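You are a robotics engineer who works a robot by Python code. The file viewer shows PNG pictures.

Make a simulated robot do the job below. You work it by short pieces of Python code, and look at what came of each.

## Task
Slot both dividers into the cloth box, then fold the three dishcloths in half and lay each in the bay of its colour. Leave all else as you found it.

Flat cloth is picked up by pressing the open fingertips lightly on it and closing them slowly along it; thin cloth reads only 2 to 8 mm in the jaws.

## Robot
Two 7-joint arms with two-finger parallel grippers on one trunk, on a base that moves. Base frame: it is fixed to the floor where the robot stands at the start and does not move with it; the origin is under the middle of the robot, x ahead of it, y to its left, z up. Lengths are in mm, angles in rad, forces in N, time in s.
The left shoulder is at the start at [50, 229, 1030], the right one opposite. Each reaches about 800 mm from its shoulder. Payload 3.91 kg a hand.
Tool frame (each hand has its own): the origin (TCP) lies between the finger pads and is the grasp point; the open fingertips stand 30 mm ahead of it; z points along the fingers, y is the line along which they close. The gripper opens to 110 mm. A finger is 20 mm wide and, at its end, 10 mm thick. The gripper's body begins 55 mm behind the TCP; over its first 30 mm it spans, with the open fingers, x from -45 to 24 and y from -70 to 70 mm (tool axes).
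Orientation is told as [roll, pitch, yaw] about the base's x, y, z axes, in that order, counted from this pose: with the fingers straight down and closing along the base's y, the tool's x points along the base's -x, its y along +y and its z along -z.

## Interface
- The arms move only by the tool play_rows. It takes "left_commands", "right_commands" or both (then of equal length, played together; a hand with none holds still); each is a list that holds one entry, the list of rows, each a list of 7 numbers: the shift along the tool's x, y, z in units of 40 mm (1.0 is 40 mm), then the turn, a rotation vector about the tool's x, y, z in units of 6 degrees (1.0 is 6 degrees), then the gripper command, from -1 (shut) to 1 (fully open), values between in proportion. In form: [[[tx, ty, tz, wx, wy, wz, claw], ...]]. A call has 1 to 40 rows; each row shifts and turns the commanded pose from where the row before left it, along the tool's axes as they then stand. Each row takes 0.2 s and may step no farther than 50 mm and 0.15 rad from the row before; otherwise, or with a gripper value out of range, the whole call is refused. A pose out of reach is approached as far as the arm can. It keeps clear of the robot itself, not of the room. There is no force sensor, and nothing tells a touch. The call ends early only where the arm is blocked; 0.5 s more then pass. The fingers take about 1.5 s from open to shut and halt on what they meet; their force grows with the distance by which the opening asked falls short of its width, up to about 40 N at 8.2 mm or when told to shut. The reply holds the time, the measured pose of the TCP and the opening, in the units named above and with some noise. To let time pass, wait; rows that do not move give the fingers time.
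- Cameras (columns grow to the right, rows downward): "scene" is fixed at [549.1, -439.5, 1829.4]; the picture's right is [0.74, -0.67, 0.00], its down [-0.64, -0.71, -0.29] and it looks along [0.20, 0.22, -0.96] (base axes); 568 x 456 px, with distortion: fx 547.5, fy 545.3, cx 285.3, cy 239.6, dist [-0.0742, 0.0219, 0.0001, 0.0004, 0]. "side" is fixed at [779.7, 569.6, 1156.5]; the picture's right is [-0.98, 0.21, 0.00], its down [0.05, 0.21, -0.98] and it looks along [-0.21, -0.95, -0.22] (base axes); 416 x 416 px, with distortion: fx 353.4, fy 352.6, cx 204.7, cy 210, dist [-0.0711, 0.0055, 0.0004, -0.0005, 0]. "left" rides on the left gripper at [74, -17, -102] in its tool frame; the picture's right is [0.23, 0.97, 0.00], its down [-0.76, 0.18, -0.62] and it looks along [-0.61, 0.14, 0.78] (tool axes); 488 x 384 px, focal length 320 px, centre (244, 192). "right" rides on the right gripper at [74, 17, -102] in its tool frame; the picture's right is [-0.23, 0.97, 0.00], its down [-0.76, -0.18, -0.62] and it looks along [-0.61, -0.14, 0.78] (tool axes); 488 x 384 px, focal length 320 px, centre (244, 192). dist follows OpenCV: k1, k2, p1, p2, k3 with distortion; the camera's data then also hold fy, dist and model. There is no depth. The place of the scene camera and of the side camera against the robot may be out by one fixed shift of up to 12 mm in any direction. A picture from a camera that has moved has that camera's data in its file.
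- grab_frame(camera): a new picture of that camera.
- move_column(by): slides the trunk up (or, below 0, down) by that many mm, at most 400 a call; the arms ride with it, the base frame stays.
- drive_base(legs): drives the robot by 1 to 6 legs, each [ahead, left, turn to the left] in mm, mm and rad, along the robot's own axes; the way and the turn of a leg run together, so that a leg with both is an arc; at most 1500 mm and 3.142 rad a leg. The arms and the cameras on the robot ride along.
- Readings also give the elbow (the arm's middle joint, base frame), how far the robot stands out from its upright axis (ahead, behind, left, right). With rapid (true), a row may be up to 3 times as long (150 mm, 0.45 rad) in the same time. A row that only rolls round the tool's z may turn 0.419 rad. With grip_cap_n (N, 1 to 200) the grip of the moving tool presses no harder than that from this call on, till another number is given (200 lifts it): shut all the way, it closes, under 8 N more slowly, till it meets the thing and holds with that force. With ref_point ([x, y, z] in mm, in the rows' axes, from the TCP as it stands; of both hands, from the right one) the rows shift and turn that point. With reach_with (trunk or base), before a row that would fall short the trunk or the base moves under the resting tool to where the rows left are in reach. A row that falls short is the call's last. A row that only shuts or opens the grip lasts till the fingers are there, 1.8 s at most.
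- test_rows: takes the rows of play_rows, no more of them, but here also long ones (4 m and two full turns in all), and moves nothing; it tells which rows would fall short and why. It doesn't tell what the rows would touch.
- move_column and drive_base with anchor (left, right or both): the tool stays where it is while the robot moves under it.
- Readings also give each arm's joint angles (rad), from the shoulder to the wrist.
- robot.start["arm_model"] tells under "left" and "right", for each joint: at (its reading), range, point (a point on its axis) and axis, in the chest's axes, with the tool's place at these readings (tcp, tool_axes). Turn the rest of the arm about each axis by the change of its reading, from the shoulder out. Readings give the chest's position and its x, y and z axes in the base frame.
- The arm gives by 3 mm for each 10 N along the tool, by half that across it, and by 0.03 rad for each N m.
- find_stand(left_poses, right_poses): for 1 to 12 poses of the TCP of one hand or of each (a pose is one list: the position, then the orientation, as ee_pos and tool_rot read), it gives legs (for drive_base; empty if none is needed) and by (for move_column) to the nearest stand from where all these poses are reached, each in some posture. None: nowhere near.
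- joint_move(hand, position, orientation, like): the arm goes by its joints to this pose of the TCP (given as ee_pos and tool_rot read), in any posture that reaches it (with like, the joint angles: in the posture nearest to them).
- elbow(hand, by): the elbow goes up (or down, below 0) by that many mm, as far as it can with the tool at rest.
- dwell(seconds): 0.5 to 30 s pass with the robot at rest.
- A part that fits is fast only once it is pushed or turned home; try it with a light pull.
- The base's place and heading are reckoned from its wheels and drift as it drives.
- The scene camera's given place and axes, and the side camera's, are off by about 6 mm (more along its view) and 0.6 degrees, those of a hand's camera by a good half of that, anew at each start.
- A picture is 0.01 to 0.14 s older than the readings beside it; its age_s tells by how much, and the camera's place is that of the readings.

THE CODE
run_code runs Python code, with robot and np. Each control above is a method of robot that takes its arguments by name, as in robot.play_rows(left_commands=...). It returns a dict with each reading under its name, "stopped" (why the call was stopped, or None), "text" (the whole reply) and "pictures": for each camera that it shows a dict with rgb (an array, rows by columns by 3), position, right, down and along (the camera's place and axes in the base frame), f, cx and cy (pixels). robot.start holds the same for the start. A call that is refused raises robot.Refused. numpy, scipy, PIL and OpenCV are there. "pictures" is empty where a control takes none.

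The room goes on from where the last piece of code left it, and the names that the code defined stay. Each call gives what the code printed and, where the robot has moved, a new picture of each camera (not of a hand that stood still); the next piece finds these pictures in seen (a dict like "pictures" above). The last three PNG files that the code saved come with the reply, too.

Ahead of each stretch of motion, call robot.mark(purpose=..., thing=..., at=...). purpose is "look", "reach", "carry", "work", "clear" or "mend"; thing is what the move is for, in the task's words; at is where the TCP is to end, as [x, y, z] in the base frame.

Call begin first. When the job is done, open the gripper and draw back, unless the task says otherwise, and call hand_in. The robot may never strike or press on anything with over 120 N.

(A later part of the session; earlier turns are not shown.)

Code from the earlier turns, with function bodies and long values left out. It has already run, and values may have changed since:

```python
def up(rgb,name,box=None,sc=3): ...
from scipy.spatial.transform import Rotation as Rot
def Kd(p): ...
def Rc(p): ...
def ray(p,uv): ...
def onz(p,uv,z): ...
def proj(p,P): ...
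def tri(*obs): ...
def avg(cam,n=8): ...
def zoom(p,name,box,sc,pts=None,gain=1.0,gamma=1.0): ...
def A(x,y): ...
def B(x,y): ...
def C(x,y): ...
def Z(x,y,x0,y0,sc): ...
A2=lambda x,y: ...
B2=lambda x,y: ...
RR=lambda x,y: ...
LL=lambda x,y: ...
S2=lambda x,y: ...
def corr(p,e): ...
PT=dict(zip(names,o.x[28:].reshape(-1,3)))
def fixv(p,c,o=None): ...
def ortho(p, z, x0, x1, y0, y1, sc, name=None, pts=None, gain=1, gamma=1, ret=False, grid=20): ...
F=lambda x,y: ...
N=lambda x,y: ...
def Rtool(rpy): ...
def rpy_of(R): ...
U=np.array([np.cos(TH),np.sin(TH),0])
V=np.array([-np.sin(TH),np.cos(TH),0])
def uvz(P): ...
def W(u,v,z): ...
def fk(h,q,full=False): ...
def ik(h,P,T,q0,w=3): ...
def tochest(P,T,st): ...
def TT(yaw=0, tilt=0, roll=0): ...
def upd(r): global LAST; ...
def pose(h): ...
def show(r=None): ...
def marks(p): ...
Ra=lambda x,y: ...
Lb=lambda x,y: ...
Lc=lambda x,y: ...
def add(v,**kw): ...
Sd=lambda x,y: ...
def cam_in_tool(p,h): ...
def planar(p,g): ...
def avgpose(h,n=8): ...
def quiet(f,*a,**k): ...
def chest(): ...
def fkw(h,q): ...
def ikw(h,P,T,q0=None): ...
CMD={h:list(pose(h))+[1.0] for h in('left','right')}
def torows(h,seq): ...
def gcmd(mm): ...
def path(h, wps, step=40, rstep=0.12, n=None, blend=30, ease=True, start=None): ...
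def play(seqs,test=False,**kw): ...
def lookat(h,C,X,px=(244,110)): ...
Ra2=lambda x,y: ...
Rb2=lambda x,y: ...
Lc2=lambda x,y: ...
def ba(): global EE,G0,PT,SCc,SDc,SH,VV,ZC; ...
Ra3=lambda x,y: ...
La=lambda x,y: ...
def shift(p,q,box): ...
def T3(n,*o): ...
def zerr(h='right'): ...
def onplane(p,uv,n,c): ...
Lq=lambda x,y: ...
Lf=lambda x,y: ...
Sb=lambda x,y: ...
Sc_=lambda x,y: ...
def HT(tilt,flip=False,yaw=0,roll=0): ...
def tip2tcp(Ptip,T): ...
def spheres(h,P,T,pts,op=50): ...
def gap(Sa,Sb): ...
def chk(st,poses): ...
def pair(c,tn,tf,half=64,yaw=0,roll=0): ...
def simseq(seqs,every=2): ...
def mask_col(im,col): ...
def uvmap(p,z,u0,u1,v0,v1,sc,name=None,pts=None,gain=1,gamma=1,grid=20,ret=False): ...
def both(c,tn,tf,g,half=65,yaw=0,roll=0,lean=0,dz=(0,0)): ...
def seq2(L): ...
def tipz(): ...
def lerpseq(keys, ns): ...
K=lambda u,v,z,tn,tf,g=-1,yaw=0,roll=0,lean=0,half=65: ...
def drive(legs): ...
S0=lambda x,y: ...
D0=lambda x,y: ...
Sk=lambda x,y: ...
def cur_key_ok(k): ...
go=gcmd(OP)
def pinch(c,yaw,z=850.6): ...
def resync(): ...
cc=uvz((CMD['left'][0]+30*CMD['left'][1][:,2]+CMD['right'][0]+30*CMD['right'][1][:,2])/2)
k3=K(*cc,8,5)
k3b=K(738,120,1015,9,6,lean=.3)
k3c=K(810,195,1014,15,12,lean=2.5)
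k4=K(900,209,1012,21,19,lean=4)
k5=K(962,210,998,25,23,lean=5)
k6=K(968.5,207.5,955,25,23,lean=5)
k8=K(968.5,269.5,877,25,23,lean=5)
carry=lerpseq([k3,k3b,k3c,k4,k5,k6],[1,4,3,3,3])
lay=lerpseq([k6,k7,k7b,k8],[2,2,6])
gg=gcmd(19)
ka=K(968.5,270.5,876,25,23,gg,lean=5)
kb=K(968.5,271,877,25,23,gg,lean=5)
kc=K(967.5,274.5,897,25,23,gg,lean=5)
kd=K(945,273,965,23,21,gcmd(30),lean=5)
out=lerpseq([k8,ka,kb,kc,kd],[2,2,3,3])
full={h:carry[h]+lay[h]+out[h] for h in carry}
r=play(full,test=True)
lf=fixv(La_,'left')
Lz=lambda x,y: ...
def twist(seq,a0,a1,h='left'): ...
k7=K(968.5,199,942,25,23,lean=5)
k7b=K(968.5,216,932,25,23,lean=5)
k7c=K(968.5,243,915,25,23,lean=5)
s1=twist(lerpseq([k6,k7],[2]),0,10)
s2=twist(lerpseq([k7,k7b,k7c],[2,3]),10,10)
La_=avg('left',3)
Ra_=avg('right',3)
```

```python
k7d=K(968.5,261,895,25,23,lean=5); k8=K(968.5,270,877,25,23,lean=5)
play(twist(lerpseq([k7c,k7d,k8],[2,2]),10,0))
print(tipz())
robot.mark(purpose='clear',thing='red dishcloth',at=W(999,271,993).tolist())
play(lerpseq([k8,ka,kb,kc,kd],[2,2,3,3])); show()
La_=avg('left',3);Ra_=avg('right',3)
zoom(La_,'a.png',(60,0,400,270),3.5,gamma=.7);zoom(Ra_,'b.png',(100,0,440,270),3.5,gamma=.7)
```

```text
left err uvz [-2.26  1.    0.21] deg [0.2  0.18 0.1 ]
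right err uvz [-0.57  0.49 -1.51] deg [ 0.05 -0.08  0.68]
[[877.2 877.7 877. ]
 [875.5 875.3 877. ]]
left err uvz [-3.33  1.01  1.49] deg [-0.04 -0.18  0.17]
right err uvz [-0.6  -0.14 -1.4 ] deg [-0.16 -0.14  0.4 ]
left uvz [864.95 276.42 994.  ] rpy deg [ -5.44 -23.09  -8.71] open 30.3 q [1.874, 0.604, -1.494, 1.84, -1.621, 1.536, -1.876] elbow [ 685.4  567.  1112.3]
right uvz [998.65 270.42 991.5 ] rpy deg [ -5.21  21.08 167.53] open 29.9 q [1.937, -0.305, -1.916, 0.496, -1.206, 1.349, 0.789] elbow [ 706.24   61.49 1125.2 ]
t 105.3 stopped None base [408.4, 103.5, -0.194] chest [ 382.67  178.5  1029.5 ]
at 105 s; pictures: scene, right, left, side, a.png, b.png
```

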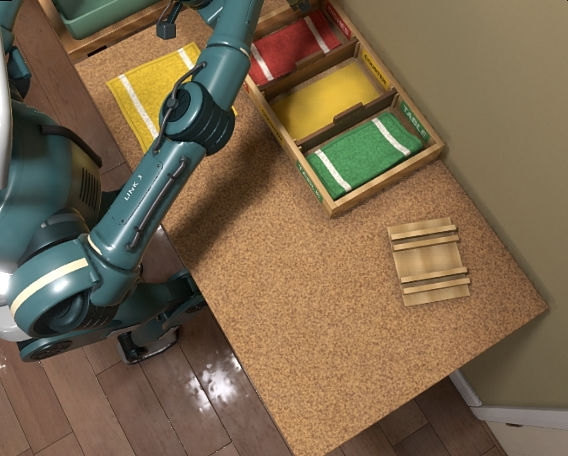

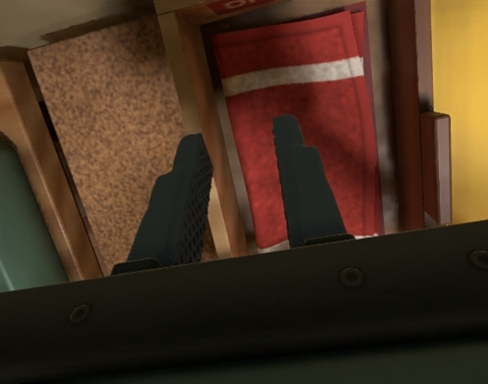

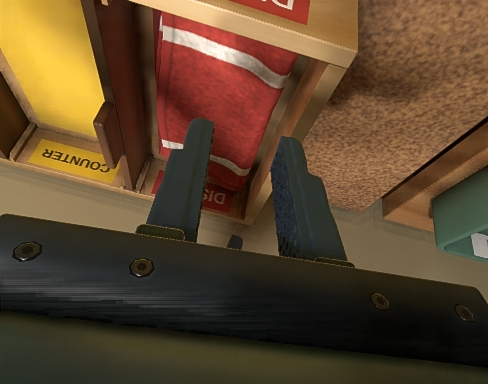

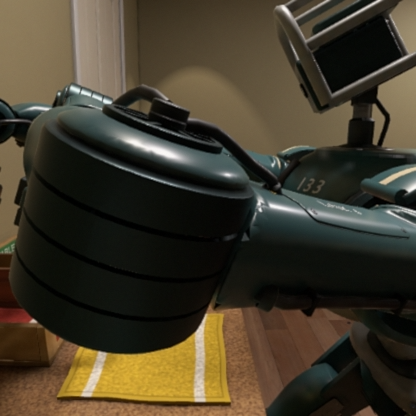

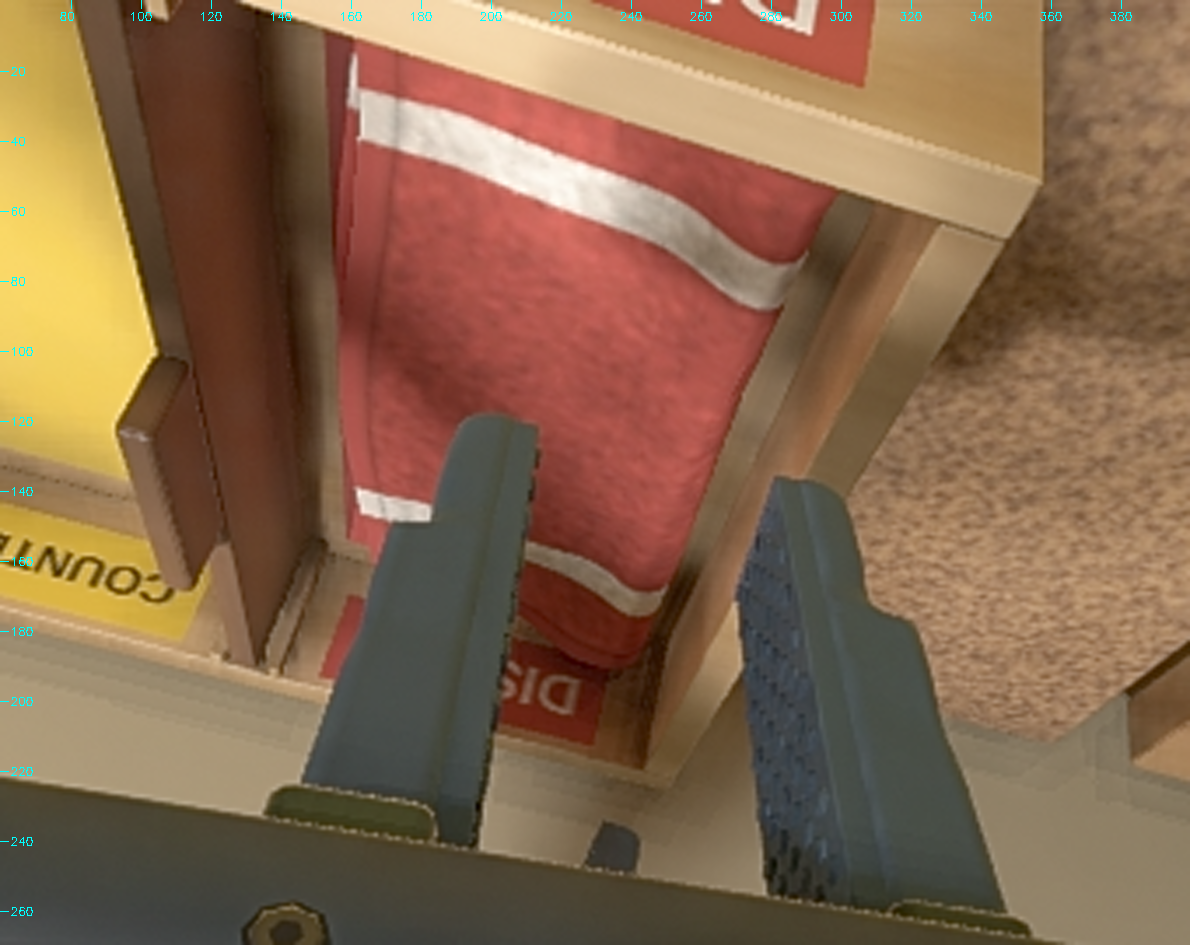

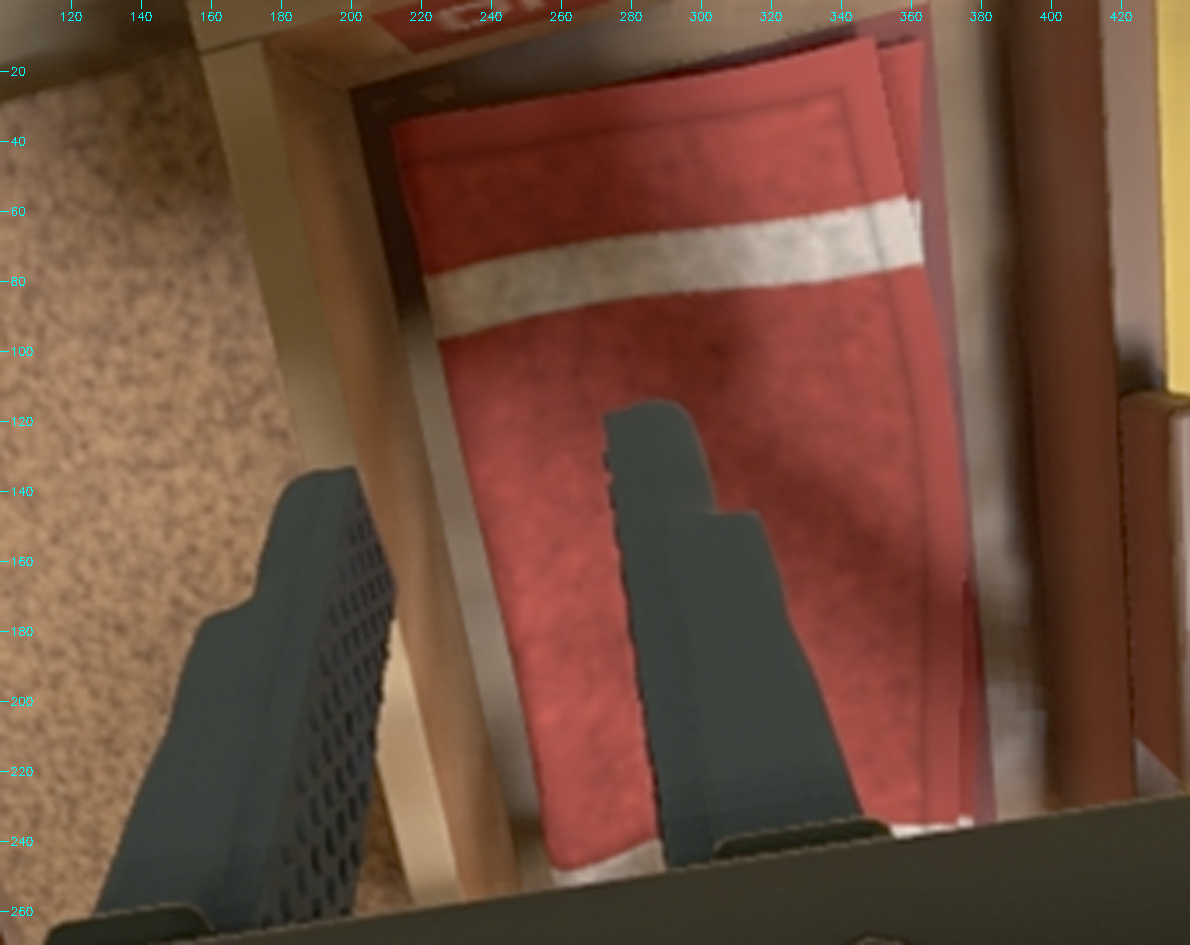

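```python
CMD['left'][0]=CMD['left'][0]+W(-2,.6,.8); CMD['right'][0]=CMD['right'][0]+W(-.6,0,-1.2)
cy=(718.5,284.4); yy=-1.55
ke=K(850,278,962,12,10,gcmd(44),-.6,0,2.5); kf=K(745,283,950,2,1,go,yy,0,.3); kg=K(*cy,915,0,-1,go,yy); kh=K(*cy,882,0,-1,go,yy)
s1=lerpseq([kd,ke],[3]); s2=lerpseq([ke,kf,kg,kh],[3,2,2])
full={h:s1[h]+s2[h]+lerpseq([kh,K(*cy,851,0,-1,go,yy)],[1])[h] for h in s1}; simseq(full,3); r=play(full,test=True)
if 'every row' in r['text']:
    robot.mark(purpose='reach',thing='yellow dishcloth',at=W(783,283,882).tolist())
    play(s1); Rr=avg('right',3); play(s2); show()
    uvmap(fixv(Rr,'right'),866,840,1000,160,330,5,'a.png',gamma=.7)
    La_=avg('left',3);Ra_=avg('right',3); yp=[uvz(PT[k]) for k in('yNL','yFL','yFR','yNR')]
    uvmap(fixv(La_,'left'),854,590,870,140,420,3,'b.png',pts=yp); uvmap(fixv(Ra_,'right'),854,590,870,140,420,3,'c.png',pts=yp)
```

```text
0  l [838. 277. 992.] q2 0.62 q7 -1.84 e 0.0 r [969. 272. 993.] q2 -0.24 q7 0.89 e 0.0 gap (np.float64(36.4), (23, 13)) umax 1035
3  l [746. 282. 988.] q2 0.65 q7 -1.69 e 0.0 r [876. 278. 988.] q2 -0.14 q7 1.12 e 0.0 gap (np.float64(37.9), (21, 21)) umax 963
6  l [666. 286. 962.] q2 0.67 q7 -1.51 e 0.0 r [797. 282. 962.] q2 -0.09 q7 1.33 e 0.0 gap (np.float64(35.8), (21, 21)) umax 896
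9  l [654. 286. 912.] q2 0.67 q7 -1.45 e 0.0 r [784. 283. 912.] q2 -0.09 q7 1.39 e 0.0 gap (np.float64(35.8), (21, 21)) umax 885
10  l [654. 286. 881.] q2 0.67 q7 -1.44 e 0.0 r [784. 283. 881.] q2 -0.10 q7 1.40 e 0.0 gap (np.float64(35.8), (21, 21)) umax 885
every row is in reach
left err uvz [-1.32 -0.04  0.88] deg [-0.1  -0.08 -0.06]
right err uvz [-0.45 -0.    2.08] deg [ 0.02 -0.39  0.51]
left err uvz [-0.09  0.39  0.3 ] deg [-0.11 -0.21 -0.11]
right err uvz [1.44 0.34 0.1 ] deg [-0.32 -0.13  0.37]
left uvz [653.43 286.54 912.3 ] rpy deg [ -0.06  -0.23 -12.66] open 52.2 q [1.81, 0.674, -1.492, 2.386, -1.281, 1.59, -1.45] elbow [ 680.13  588.38 1094.1 ]
right uvz [785.44 282.97 912.1 ] rpy deg [  0.29  -0.8  167.82] open 51.6 q [2.051, -0.105, -1.899, 1.396, -1.004, 1.328, 1.365] elbow [ 705.09    1.36 1167.2 ]
t 109.1 stopped None base [408.4, 103.5, -0.194] chest [ 382.48  178.46 1030.  ]
at 109 s; pictures: scene, right, left, side, a.png, b.png, c.png
```

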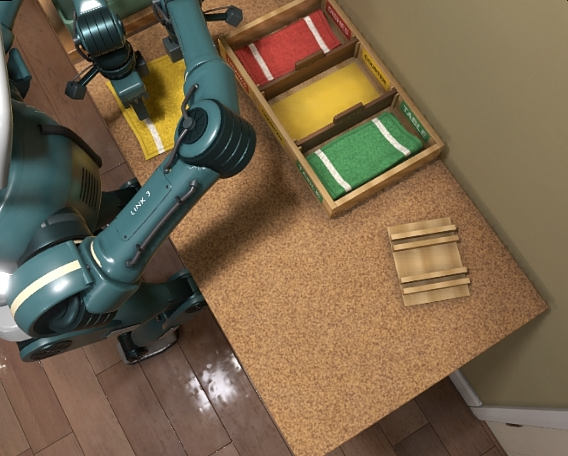

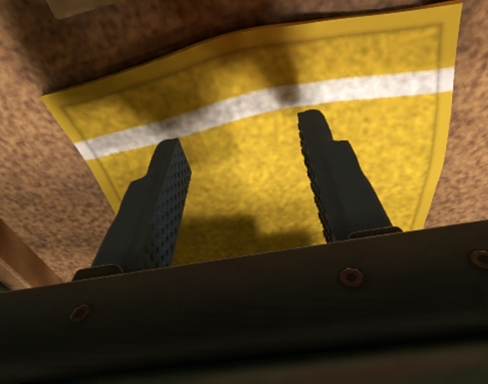

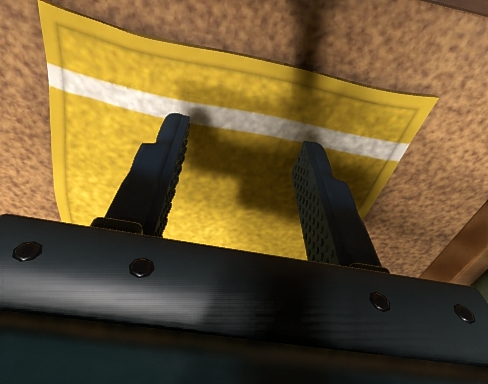

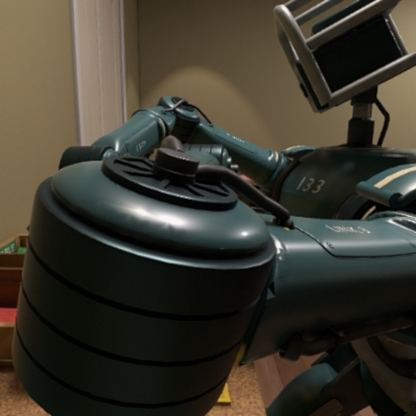

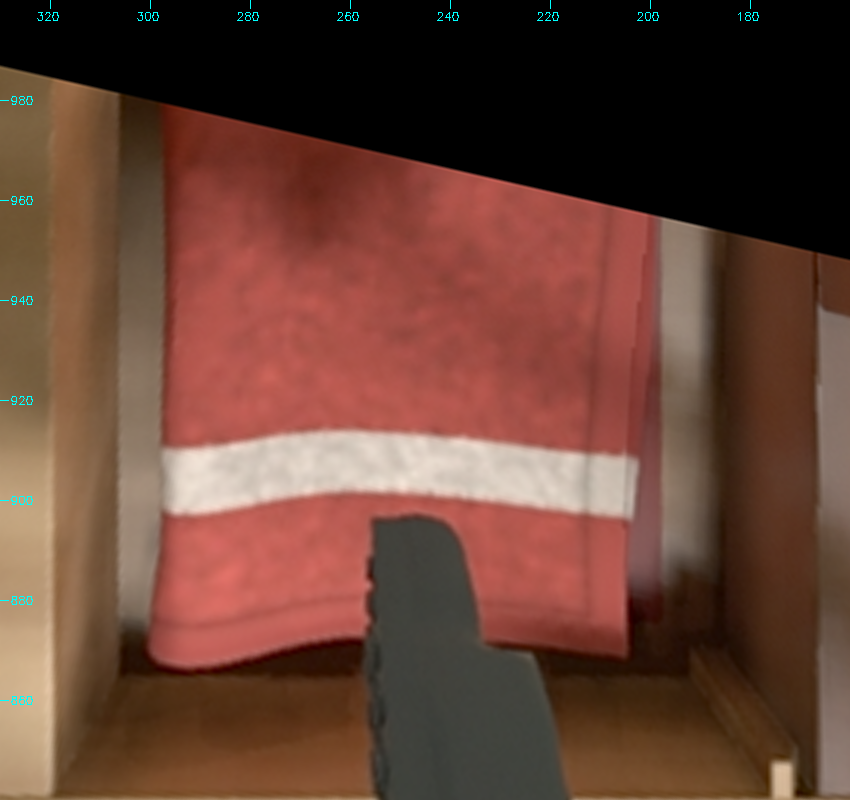

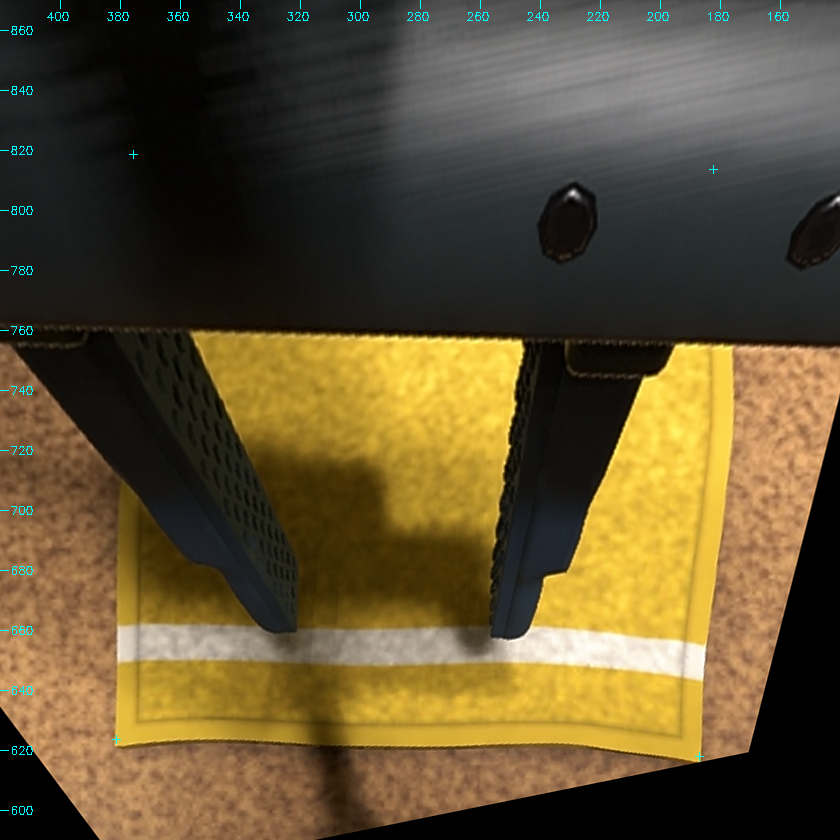

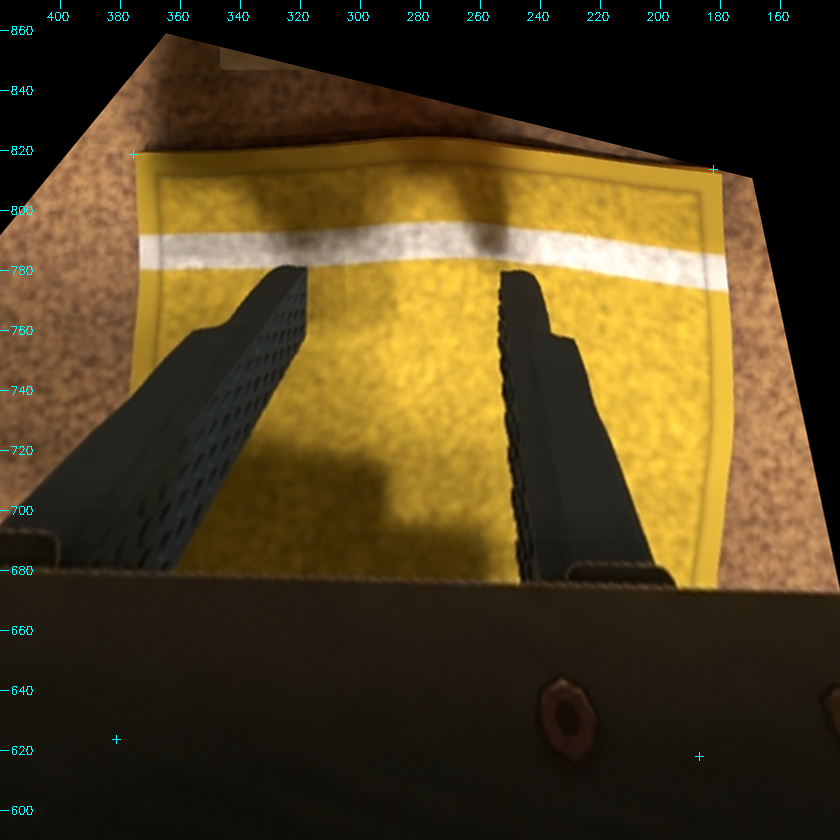

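```python
play(lerpseq([kh,K(*cy,866,0,-1,go,yy),K(*cy,855,0,-1,go,yy),K(*cy,851,0,-1,go,yy)],[1,1,2])); tz=tipz(); print(tz)
if (tz[:,:2].mean(1)-tz[:,2]).min()>1.2:
    robot.mark(purpose='work',thing='yellow dishcloth',at=W(783,283,881).tolist())
    play(seq2([both(W(*cy,850.6),0,-1,gcmd(o),65,yy) for o in(46,40,34,28,22,16,10,4,0,0)])); print(tipz())
show()
```

```text
left err uvz [-0.64  0.08  1.7 ] deg [-0.13 -0.32 -0.11]
right err uvz [1.34 0.32 3.1 ] deg [-0.35 -0.24  0.32]
[[852.7 853.1 851. ]
 [854.1 853.1 851. ]]
left err uvz [-0.59 -0.22  2.8 ] deg [-0.39 -0.15 -0.11]
right err uvz [1.14 0.28 3.3 ] deg [-0.17 -0.22  0.43]
[[853.4 853.2 850.6]
 [853.9 853.6 850.6]]
left uvz [652.94 285.94 883.4 ] rpy deg [ -0.34  -0.23 -12.66] open 5.9 q [1.758, 0.679, -1.564, 2.41, -1.384, 1.541, -1.44] elbow [ 680.46  585.09 1076.1 ]
right uvz [785.14 282.91 883.9 ] rpy deg [  0.11  -0.74 167.88] open 4.3 q [2.009, -0.113, -1.934, 1.415, -1.038, 1.272, 1.382] elbow [ 713.21    3.65 1153.2 ]
t 118.7 stopped None base [408.4, 103.5, -0.194] chest [ 382.1   178.28 1029.5 ]
at 119 s; pictures: scene, right, left, side
```

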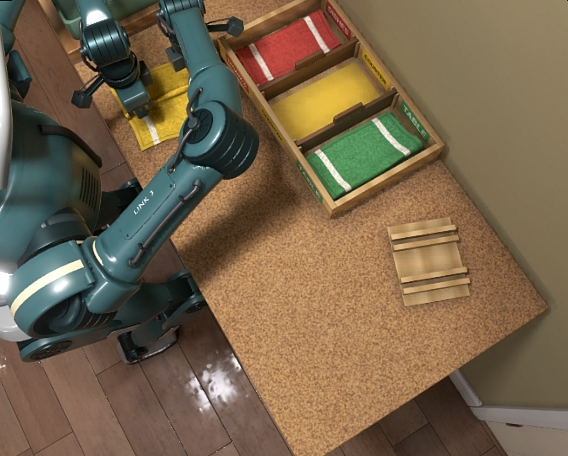

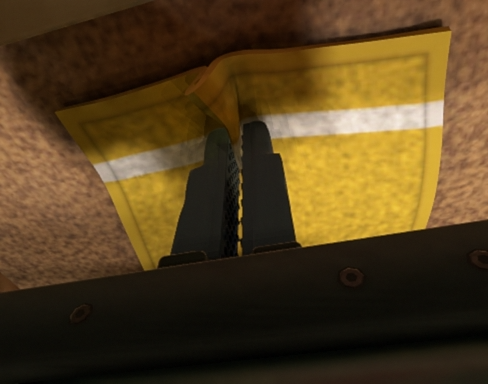

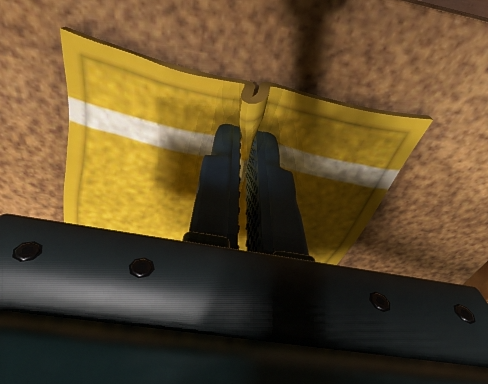

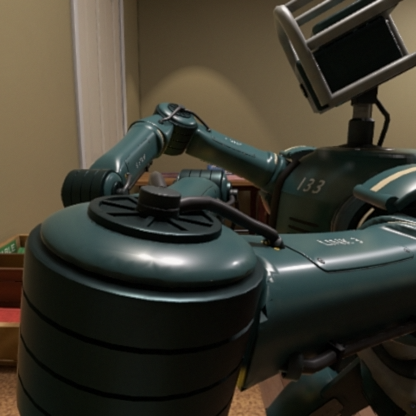

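```python
k0=K(*cy,850.6,0,-1,-1,yy); k1=K(*cy,865,0,-1,-1,yy); k2=K(cy[0]+1,cy[1],945,2,0,-1,yy); k3=K(730,255,1015,8,5)
seq=lerpseq([k0,k1,k2,k3],[2,5,3]); r=play(seq,test=True)
play(seq); show()
La_=avg('left',3);Ra_=avg('right',3)
zoom(La_,'a.png',(160,0,340,180),5,gamma=.7);zoom(Ra_,'b.png',(160,0,340,180),5,gamma=.7)
```

```text
every row is in reach
left err uvz [ 0.12 -0.31  1.89] deg [0.21 0.17 0.08]
right err uvz [1.28 1.35 1.01] deg [-0.23  0.    0.4 ]
left uvz [ 660.95  254.69 1046.6 ] rpy deg [  0.17  -7.79 -10.94] open 5.3 q [2.105, 0.531, -1.312, 2.145, -1.025, 1.749, -1.429] elbow [ 667.28  548.09 1174.4 ]
right uvz [ 793.67  256.35 1045.9 ] rpy deg [  0.23   5.04 169.42] open 4.3 q [2.265, -0.014, -1.778, 1.335, -0.934, 1.534, 1.265] elbow [ 672.22  -27.64 1224.9 ]
t 121.6 stopped None base [408.4, 103.5, -0.194] chest [ 381.77  178.93 1028.8 ]
at 124 s; pictures: scene, right, left, side, a.png, b.png
```

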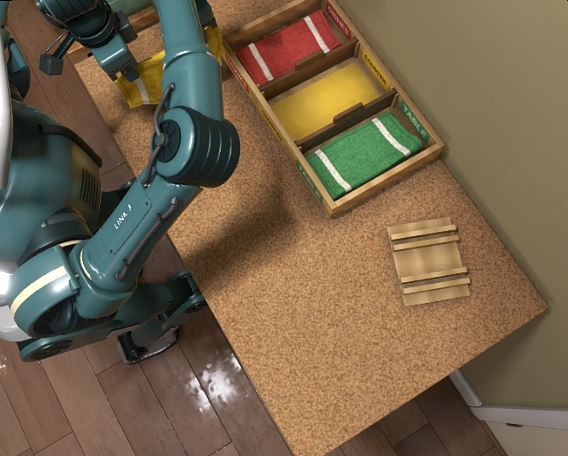

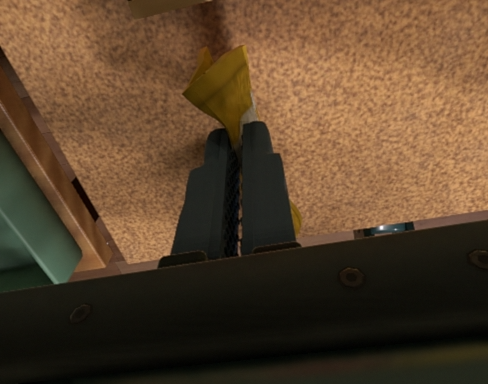

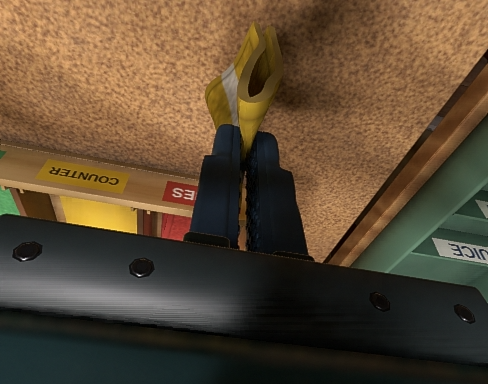

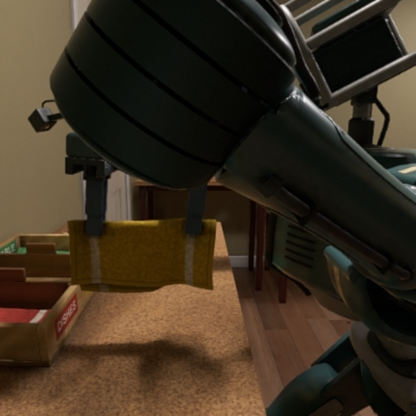

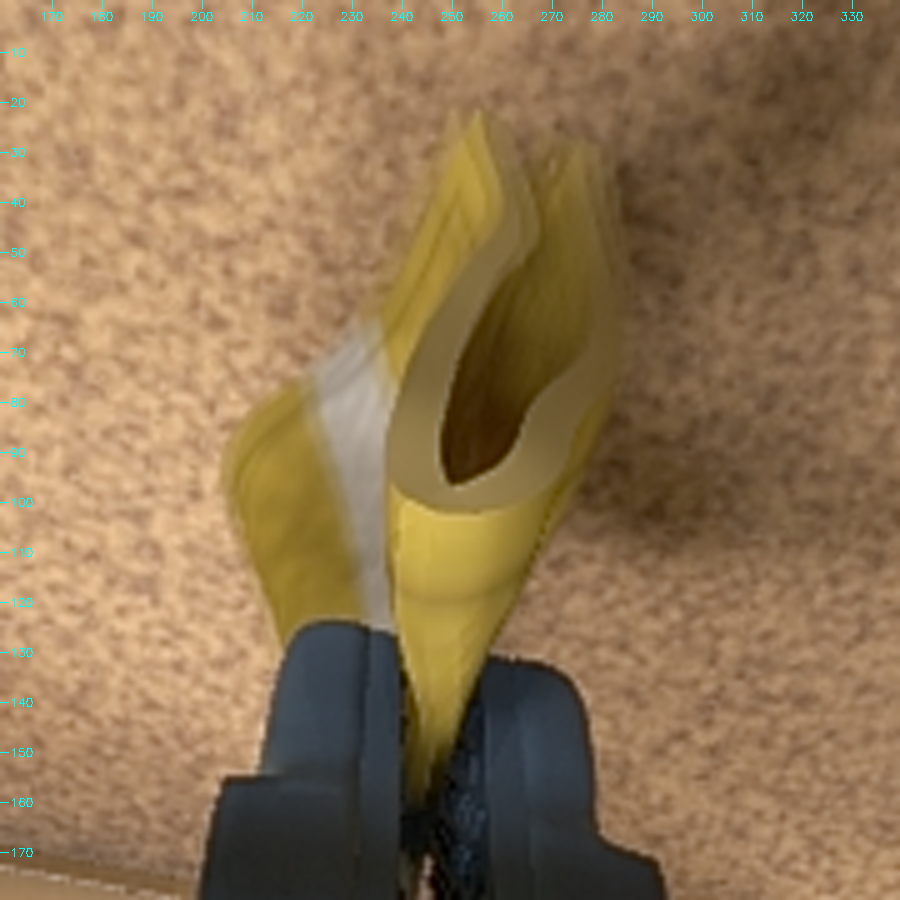

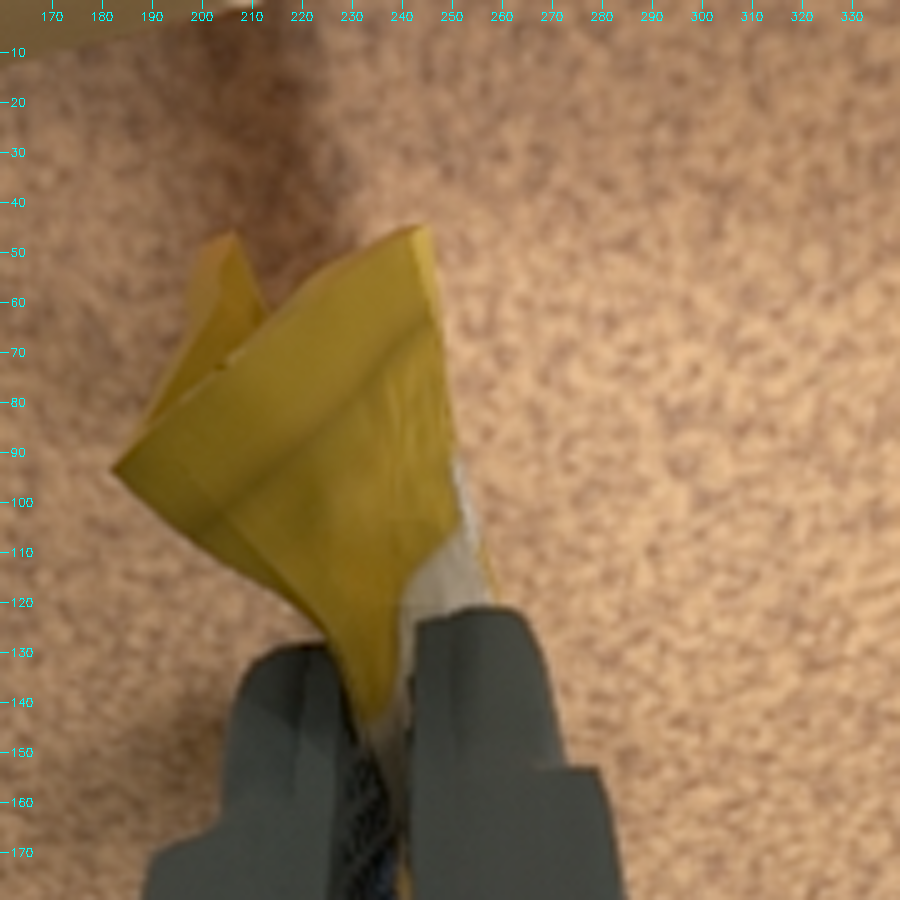

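```python
k3b=K(740,240,1015,9,6,lean=.3); k3c=K(810,162,1015,14,11,lean=2.5); k4=K(900,148,1013,19,17,lean=4); k5=K(962,147,999,22,20,lean=5); k6=K(969,150,955,23,20.5,lean=5)
k7=K(969,157,940,23,20.5,lean=5); k7b=K(969,141,929,23,20.5,lean=5); k7c=K(969,114,908,23,20.5,lean=5); k8=K(969,88,878,23,20.5,lean=5)
carry=lerpseq([k3,k3b,k3c,k4,k5,k6],[1,4,3,3,3]); lay=lerpseq([k6,k7,k7b,k7c,k8],[2,2,3,3])
ka=K(969,87,877.5,23,20.5,gg,lean=5); kb=K(969,86.5,878.5,23,20.5,gg,lean=5); kc=K(968,83,897,23,20.5,gg,lean=5); kd=K(948,84,965,21,18,gcmd(30),lean=5)
full={h:carry[h]+lay[h] for h in carry}; simseq(full,4); r=play(full,test=True)
if 'every row' in r['text']:
    robot.mark(purpose='carry',thing='yellow dishcloth',at=W(1024,86,906).tolist())
    play(carry); show()
    La_=avg('left',3);Ra_=avg('right',3)
    zoom(La_,'a.png',(100,0,440,270),3.5,gamma=.7);zoom(Ra_,'b.png',(80,0,420,270),3.5,gamma=.7)
```

```text
0  l [ 670.  240. 1045.] q2 0.48 q7 -1.43 e 0.0 r [ 802.  240. 1045.] q2 0.03 q7 1.25 e 0.0 gap (np.float64(40.0), (21, 21)) umax 891
4  l [ 738.  163. 1044.] q2 0.26 q7 -1.52 e 0.0 r [ 869.  161. 1044.] q2 0.24 q7 1.09 e 0.0 gap (np.float64(41.5), (21, 21)) umax 948
8  l [ 845.  150. 1036.] q2 0.20 q7 -1.77 e 0.0 r [ 976.  146. 1037.] q2 0.14 q7 0.84 e 0.0 gap (np.float64(32.6), (23, 13)) umax 1041
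12  l [890. 151. 997.] q2 0.20 q7 -1.82 e 0.0 r [1021.  147.  998.] q2 0.07 q7 0.75 e 0.0 gap (np.float64(28.5), (23, 13)) umax 1080
16  l [892. 151. 962.] q2 0.21 q7 -1.78 e 0.0 r [1023.  147.  962.] q2 0.09 q7 0.79 e 0.0 gap (np.float64(32.4), (23, 13)) umax 1082
20  l [892. 116. 936.] q2 0.10 q7 -1.74 e 0.0 r [1023.  112.  936.] q2 0.19 q7 0.80 e 0.0 gap (np.float64(34.1), (23, 13)) umax 1082
23  l [892.  90. 906.] q2 0.02 q7 -1.71 e 0.0 r [1023.   86.  906.] q2 0.27 q7 0.80 e 0.0 gap (np.float64(34.1), (15, 13)) umax 1082
every row is in reach
left err uvz [0.24 0.5  0.19] deg [ 0.22  0.13 -0.32]
right err uvz [1.55 2.8  0.81] deg [-0.12 -0.25  0.2 ]
left uvz [892.52 152.91 982.7 ] rpy deg [ -5.21 -22.75  -9.28] open 5.3 q [1.899, 0.206, -1.585, 1.504, -1.616, 1.461, -1.813] elbow [ 721.94  449.82 1128.5 ]
right uvz [1025.04  150.35  983.8 ] rpy deg [ -5.27  20.68 167.36] open 4.2 q [1.967, 0.063, -1.925, 0.848, -1.244, 1.278, 0.757] elbow [ 721.56  -50.85 1143.3 ]
t 126.9 stopped None base [408.4, 103.5, -0.194] chest [ 381.49  178.27 1029.3 ]
at 127 s; pictures: scene, right, left, side, a.png, b.png
```

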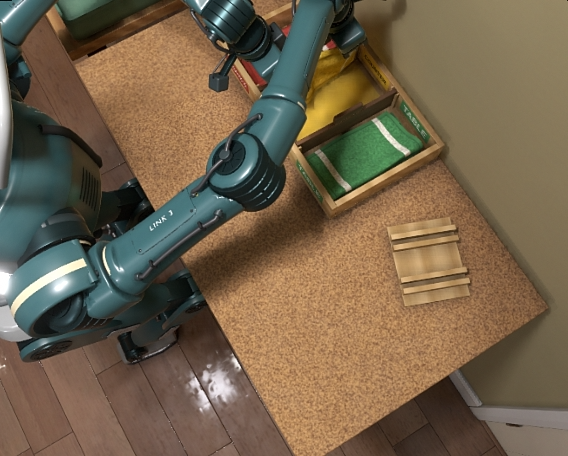

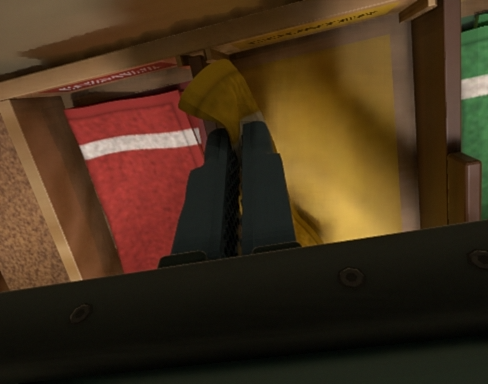

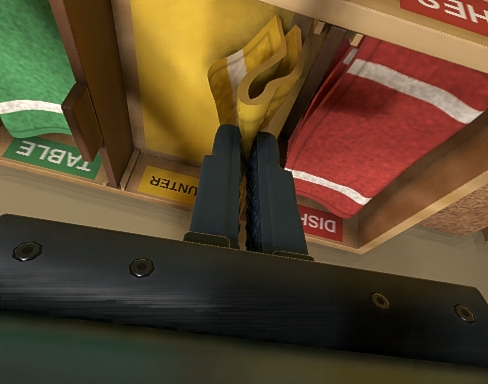

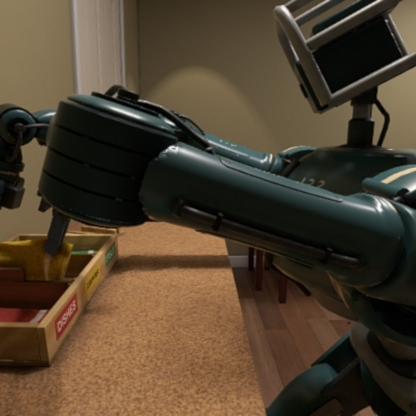

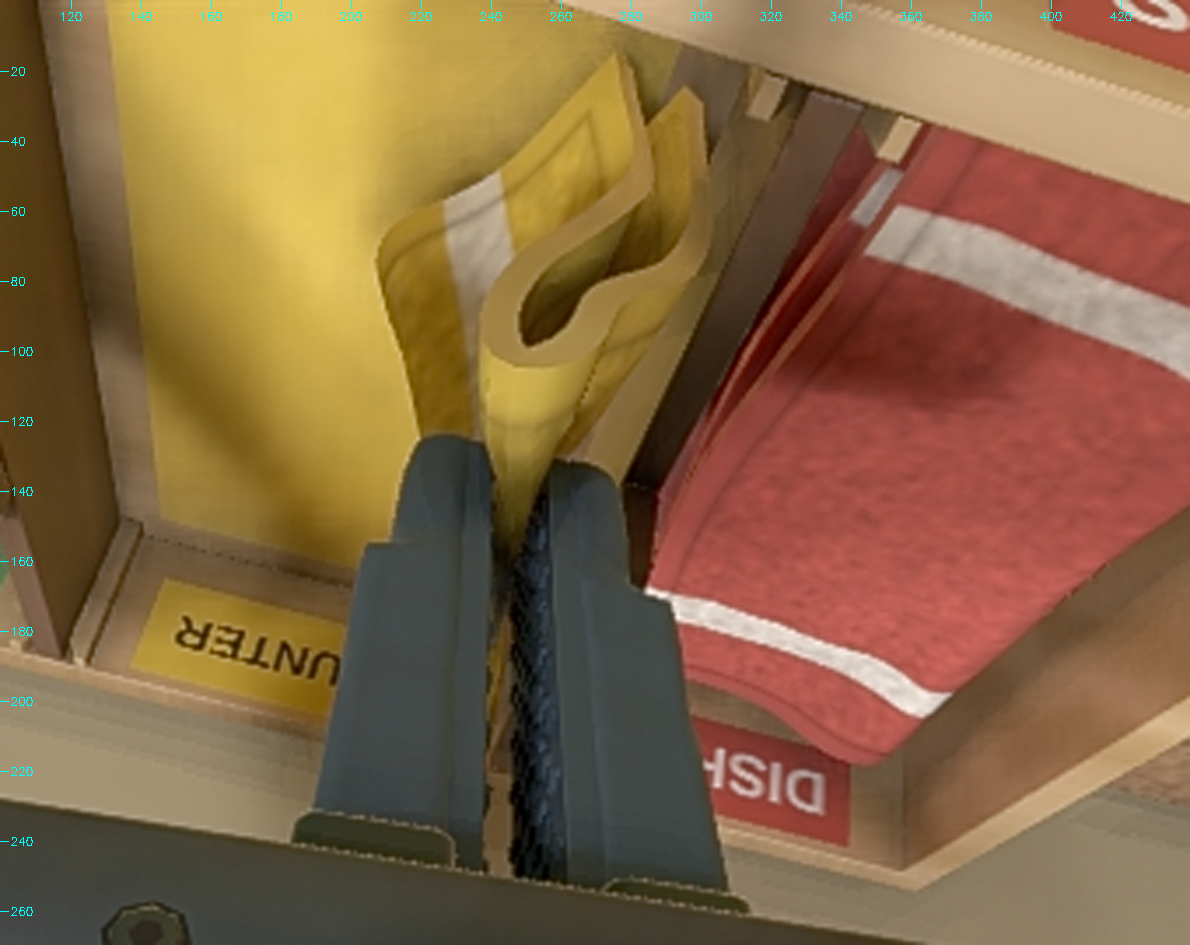

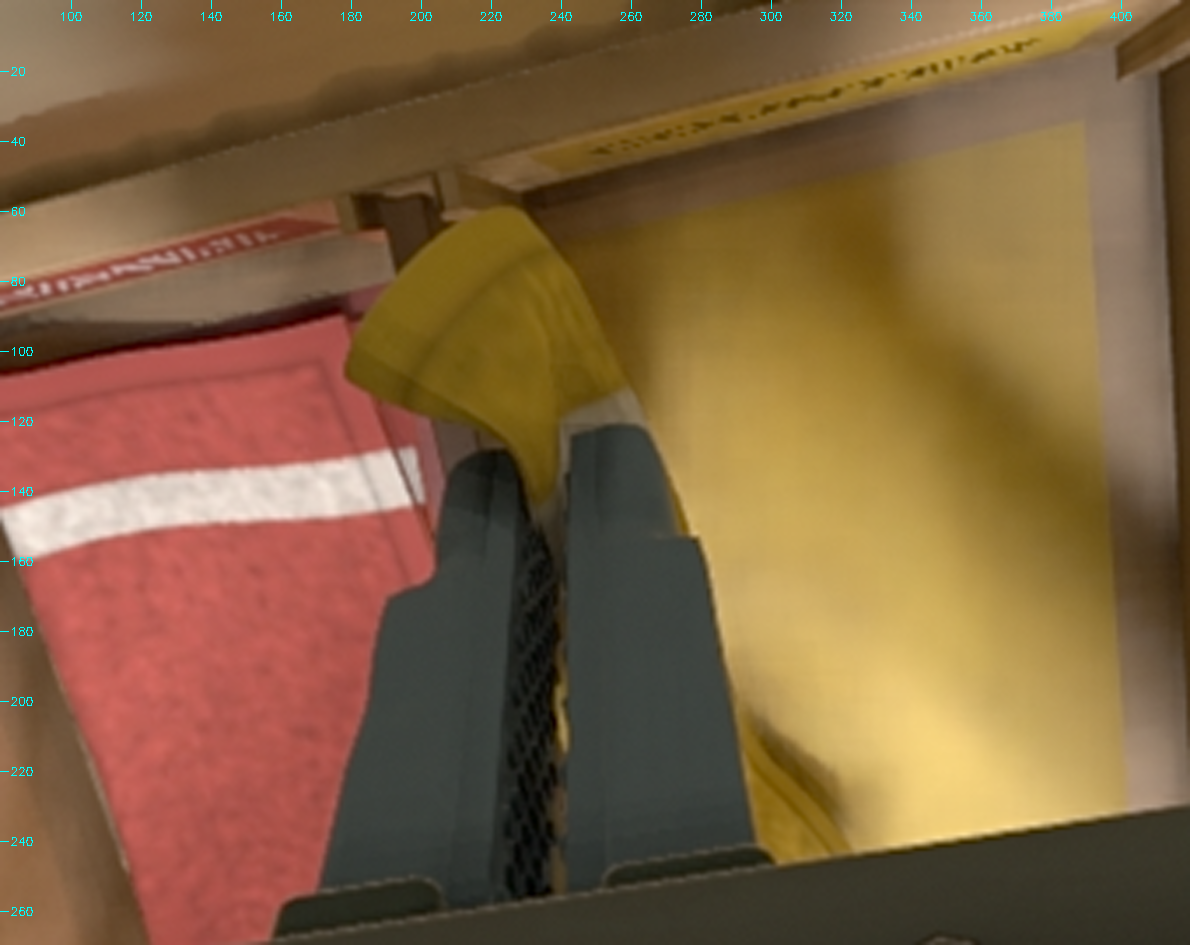

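```python
CMD['right'][0]=CMD['right'][0]+W(1.2,1.5,.5)
play(twist(lay,0,-14,'right')); show(); print(tipz())
Ra_=avg('right',3)
zoom(Ra_,'b.png',(40,0,380,270),4,gamma=.7)
```

```text
left err uvz [ 0.18  0.45 -0.71] deg [ 0.   -0.24 -0.04]
right err uvz [-0.04 -0.91  2.31] deg [ 0.05 -0.48  0.59]
left uvz [892.46  90.86 904.8 ] rpy deg [ -5.39 -23.15  -8.94] open 5.3 q [1.791, 0.019, -1.686, 1.401, -1.721, 1.344, -1.709] elbow [ 735.93  394.06 1095.2 ]
right uvz [1023.45   84.64  908.3 ] rpy deg [-10.54  18.91 152.92] open 4.2 q [1.92, 0.267, -2.051, 1.11, -1.288, 1.072, 1.033] elbow [ 723.11 -113.31 1128.3 ]
t 129.8 stopped None base [408.4, 103.5, -0.194] chest [ 381.97  179.48 1028.8 ]
[[877.3 876.6 878. ]
 [880.4 877.3 878. ]]
at 130 s; pictures: scene, right, left, side, b.png
```

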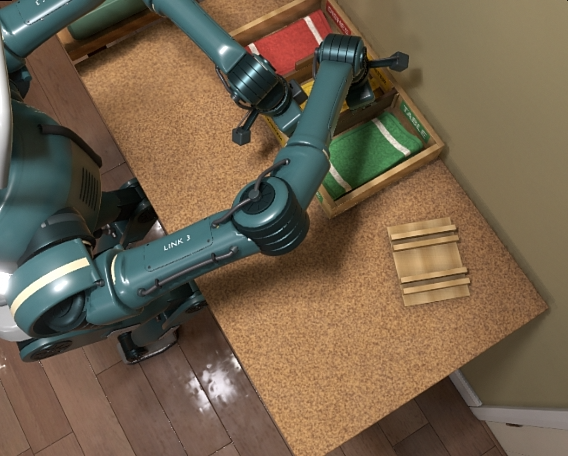

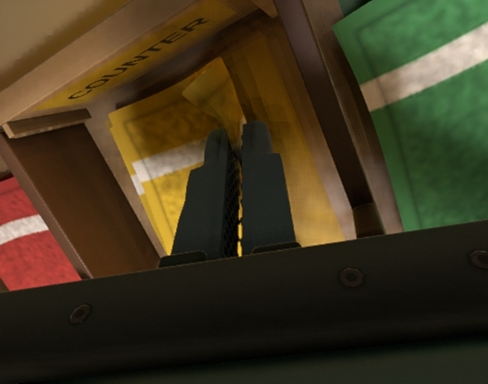

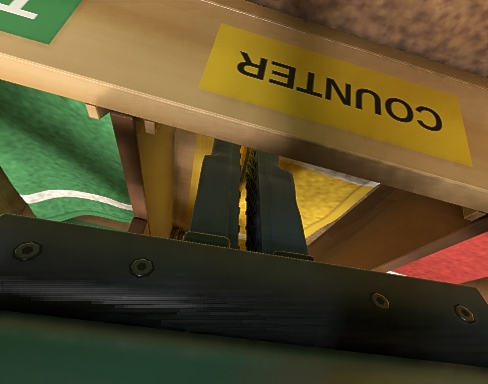

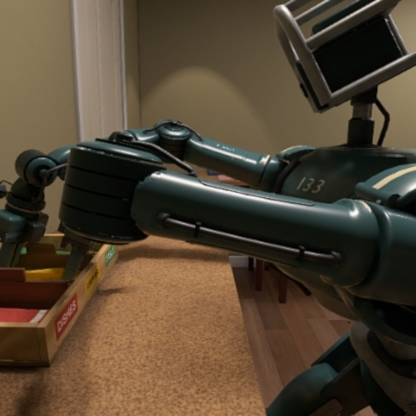

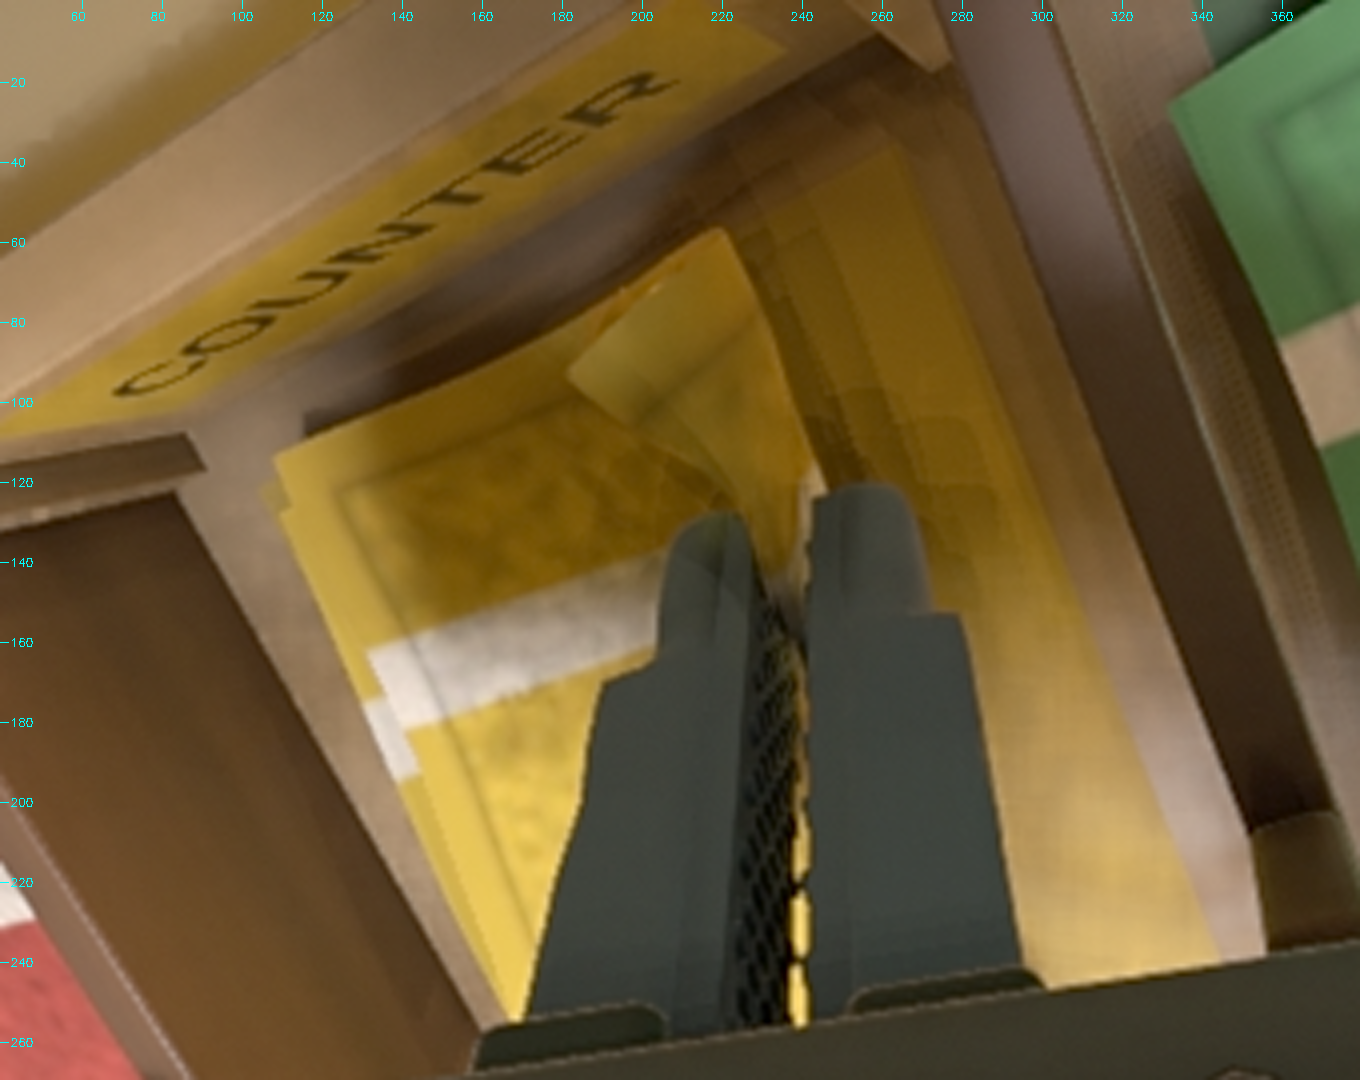

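```python
robot.mark(purpose='clear',thing='yellow dishcloth',at=W(1002,82,993).tolist())
kb2=K(968.7,85.5,885,23,20.5,gg,lean=5); kc=K(968,80.5,897,23,20.5,gg,lean=5); kd=K(948,83,965,21,18,gcmd(30),lean=5)
s1=twist(lerpseq([k8,ka,kb,kb2,kc],[1,1,1,2]),-14,-14,'right'); s2=twist(lerpseq([kc,kd],[3]),-14,-6,'right')
play({h:s1[h]+s2[h] for h in s1}); show()
La_=avg('left',3);Ra_=avg('right',3)
zoom(La_,'a.png',(100,0,440,270),3.5,gamma=.7);zoom(Ra_,'b.png',(40,0,380,270),3.5,gamma=.7)
```

```text
left err uvz [0.63 0.29 1.6 ] deg [ 0.32 -0.16 -0.07]
right err uvz [0.8  0.35 1.08] deg [-0.09 -0.3   0.63]
left uvz [872.88  85.73 994.5 ] rpy deg [ -4.98 -21.03  -9.28] open 30.0 q [1.925, 0.002, -1.562, 1.346, -1.571, 1.501, -1.77] elbow [ 722.68  388.84 1138.3 ]
right uvz [1004.53   80.86  994.5 ] rpy deg [ -7.16  17.59 161.75] open 30.6 q [2.042, 0.279, -1.96, 1.073, -1.204, 1.285, 0.834] elbow [ 707.13 -118.65 1160.7 ]
t 131.9 stopped None base [408.4, 103.5, -0.194] chest [ 382.21  179.32 1028.7 ]
at 132 s; pictures: scene, right, left, side, a.png, b.png
```

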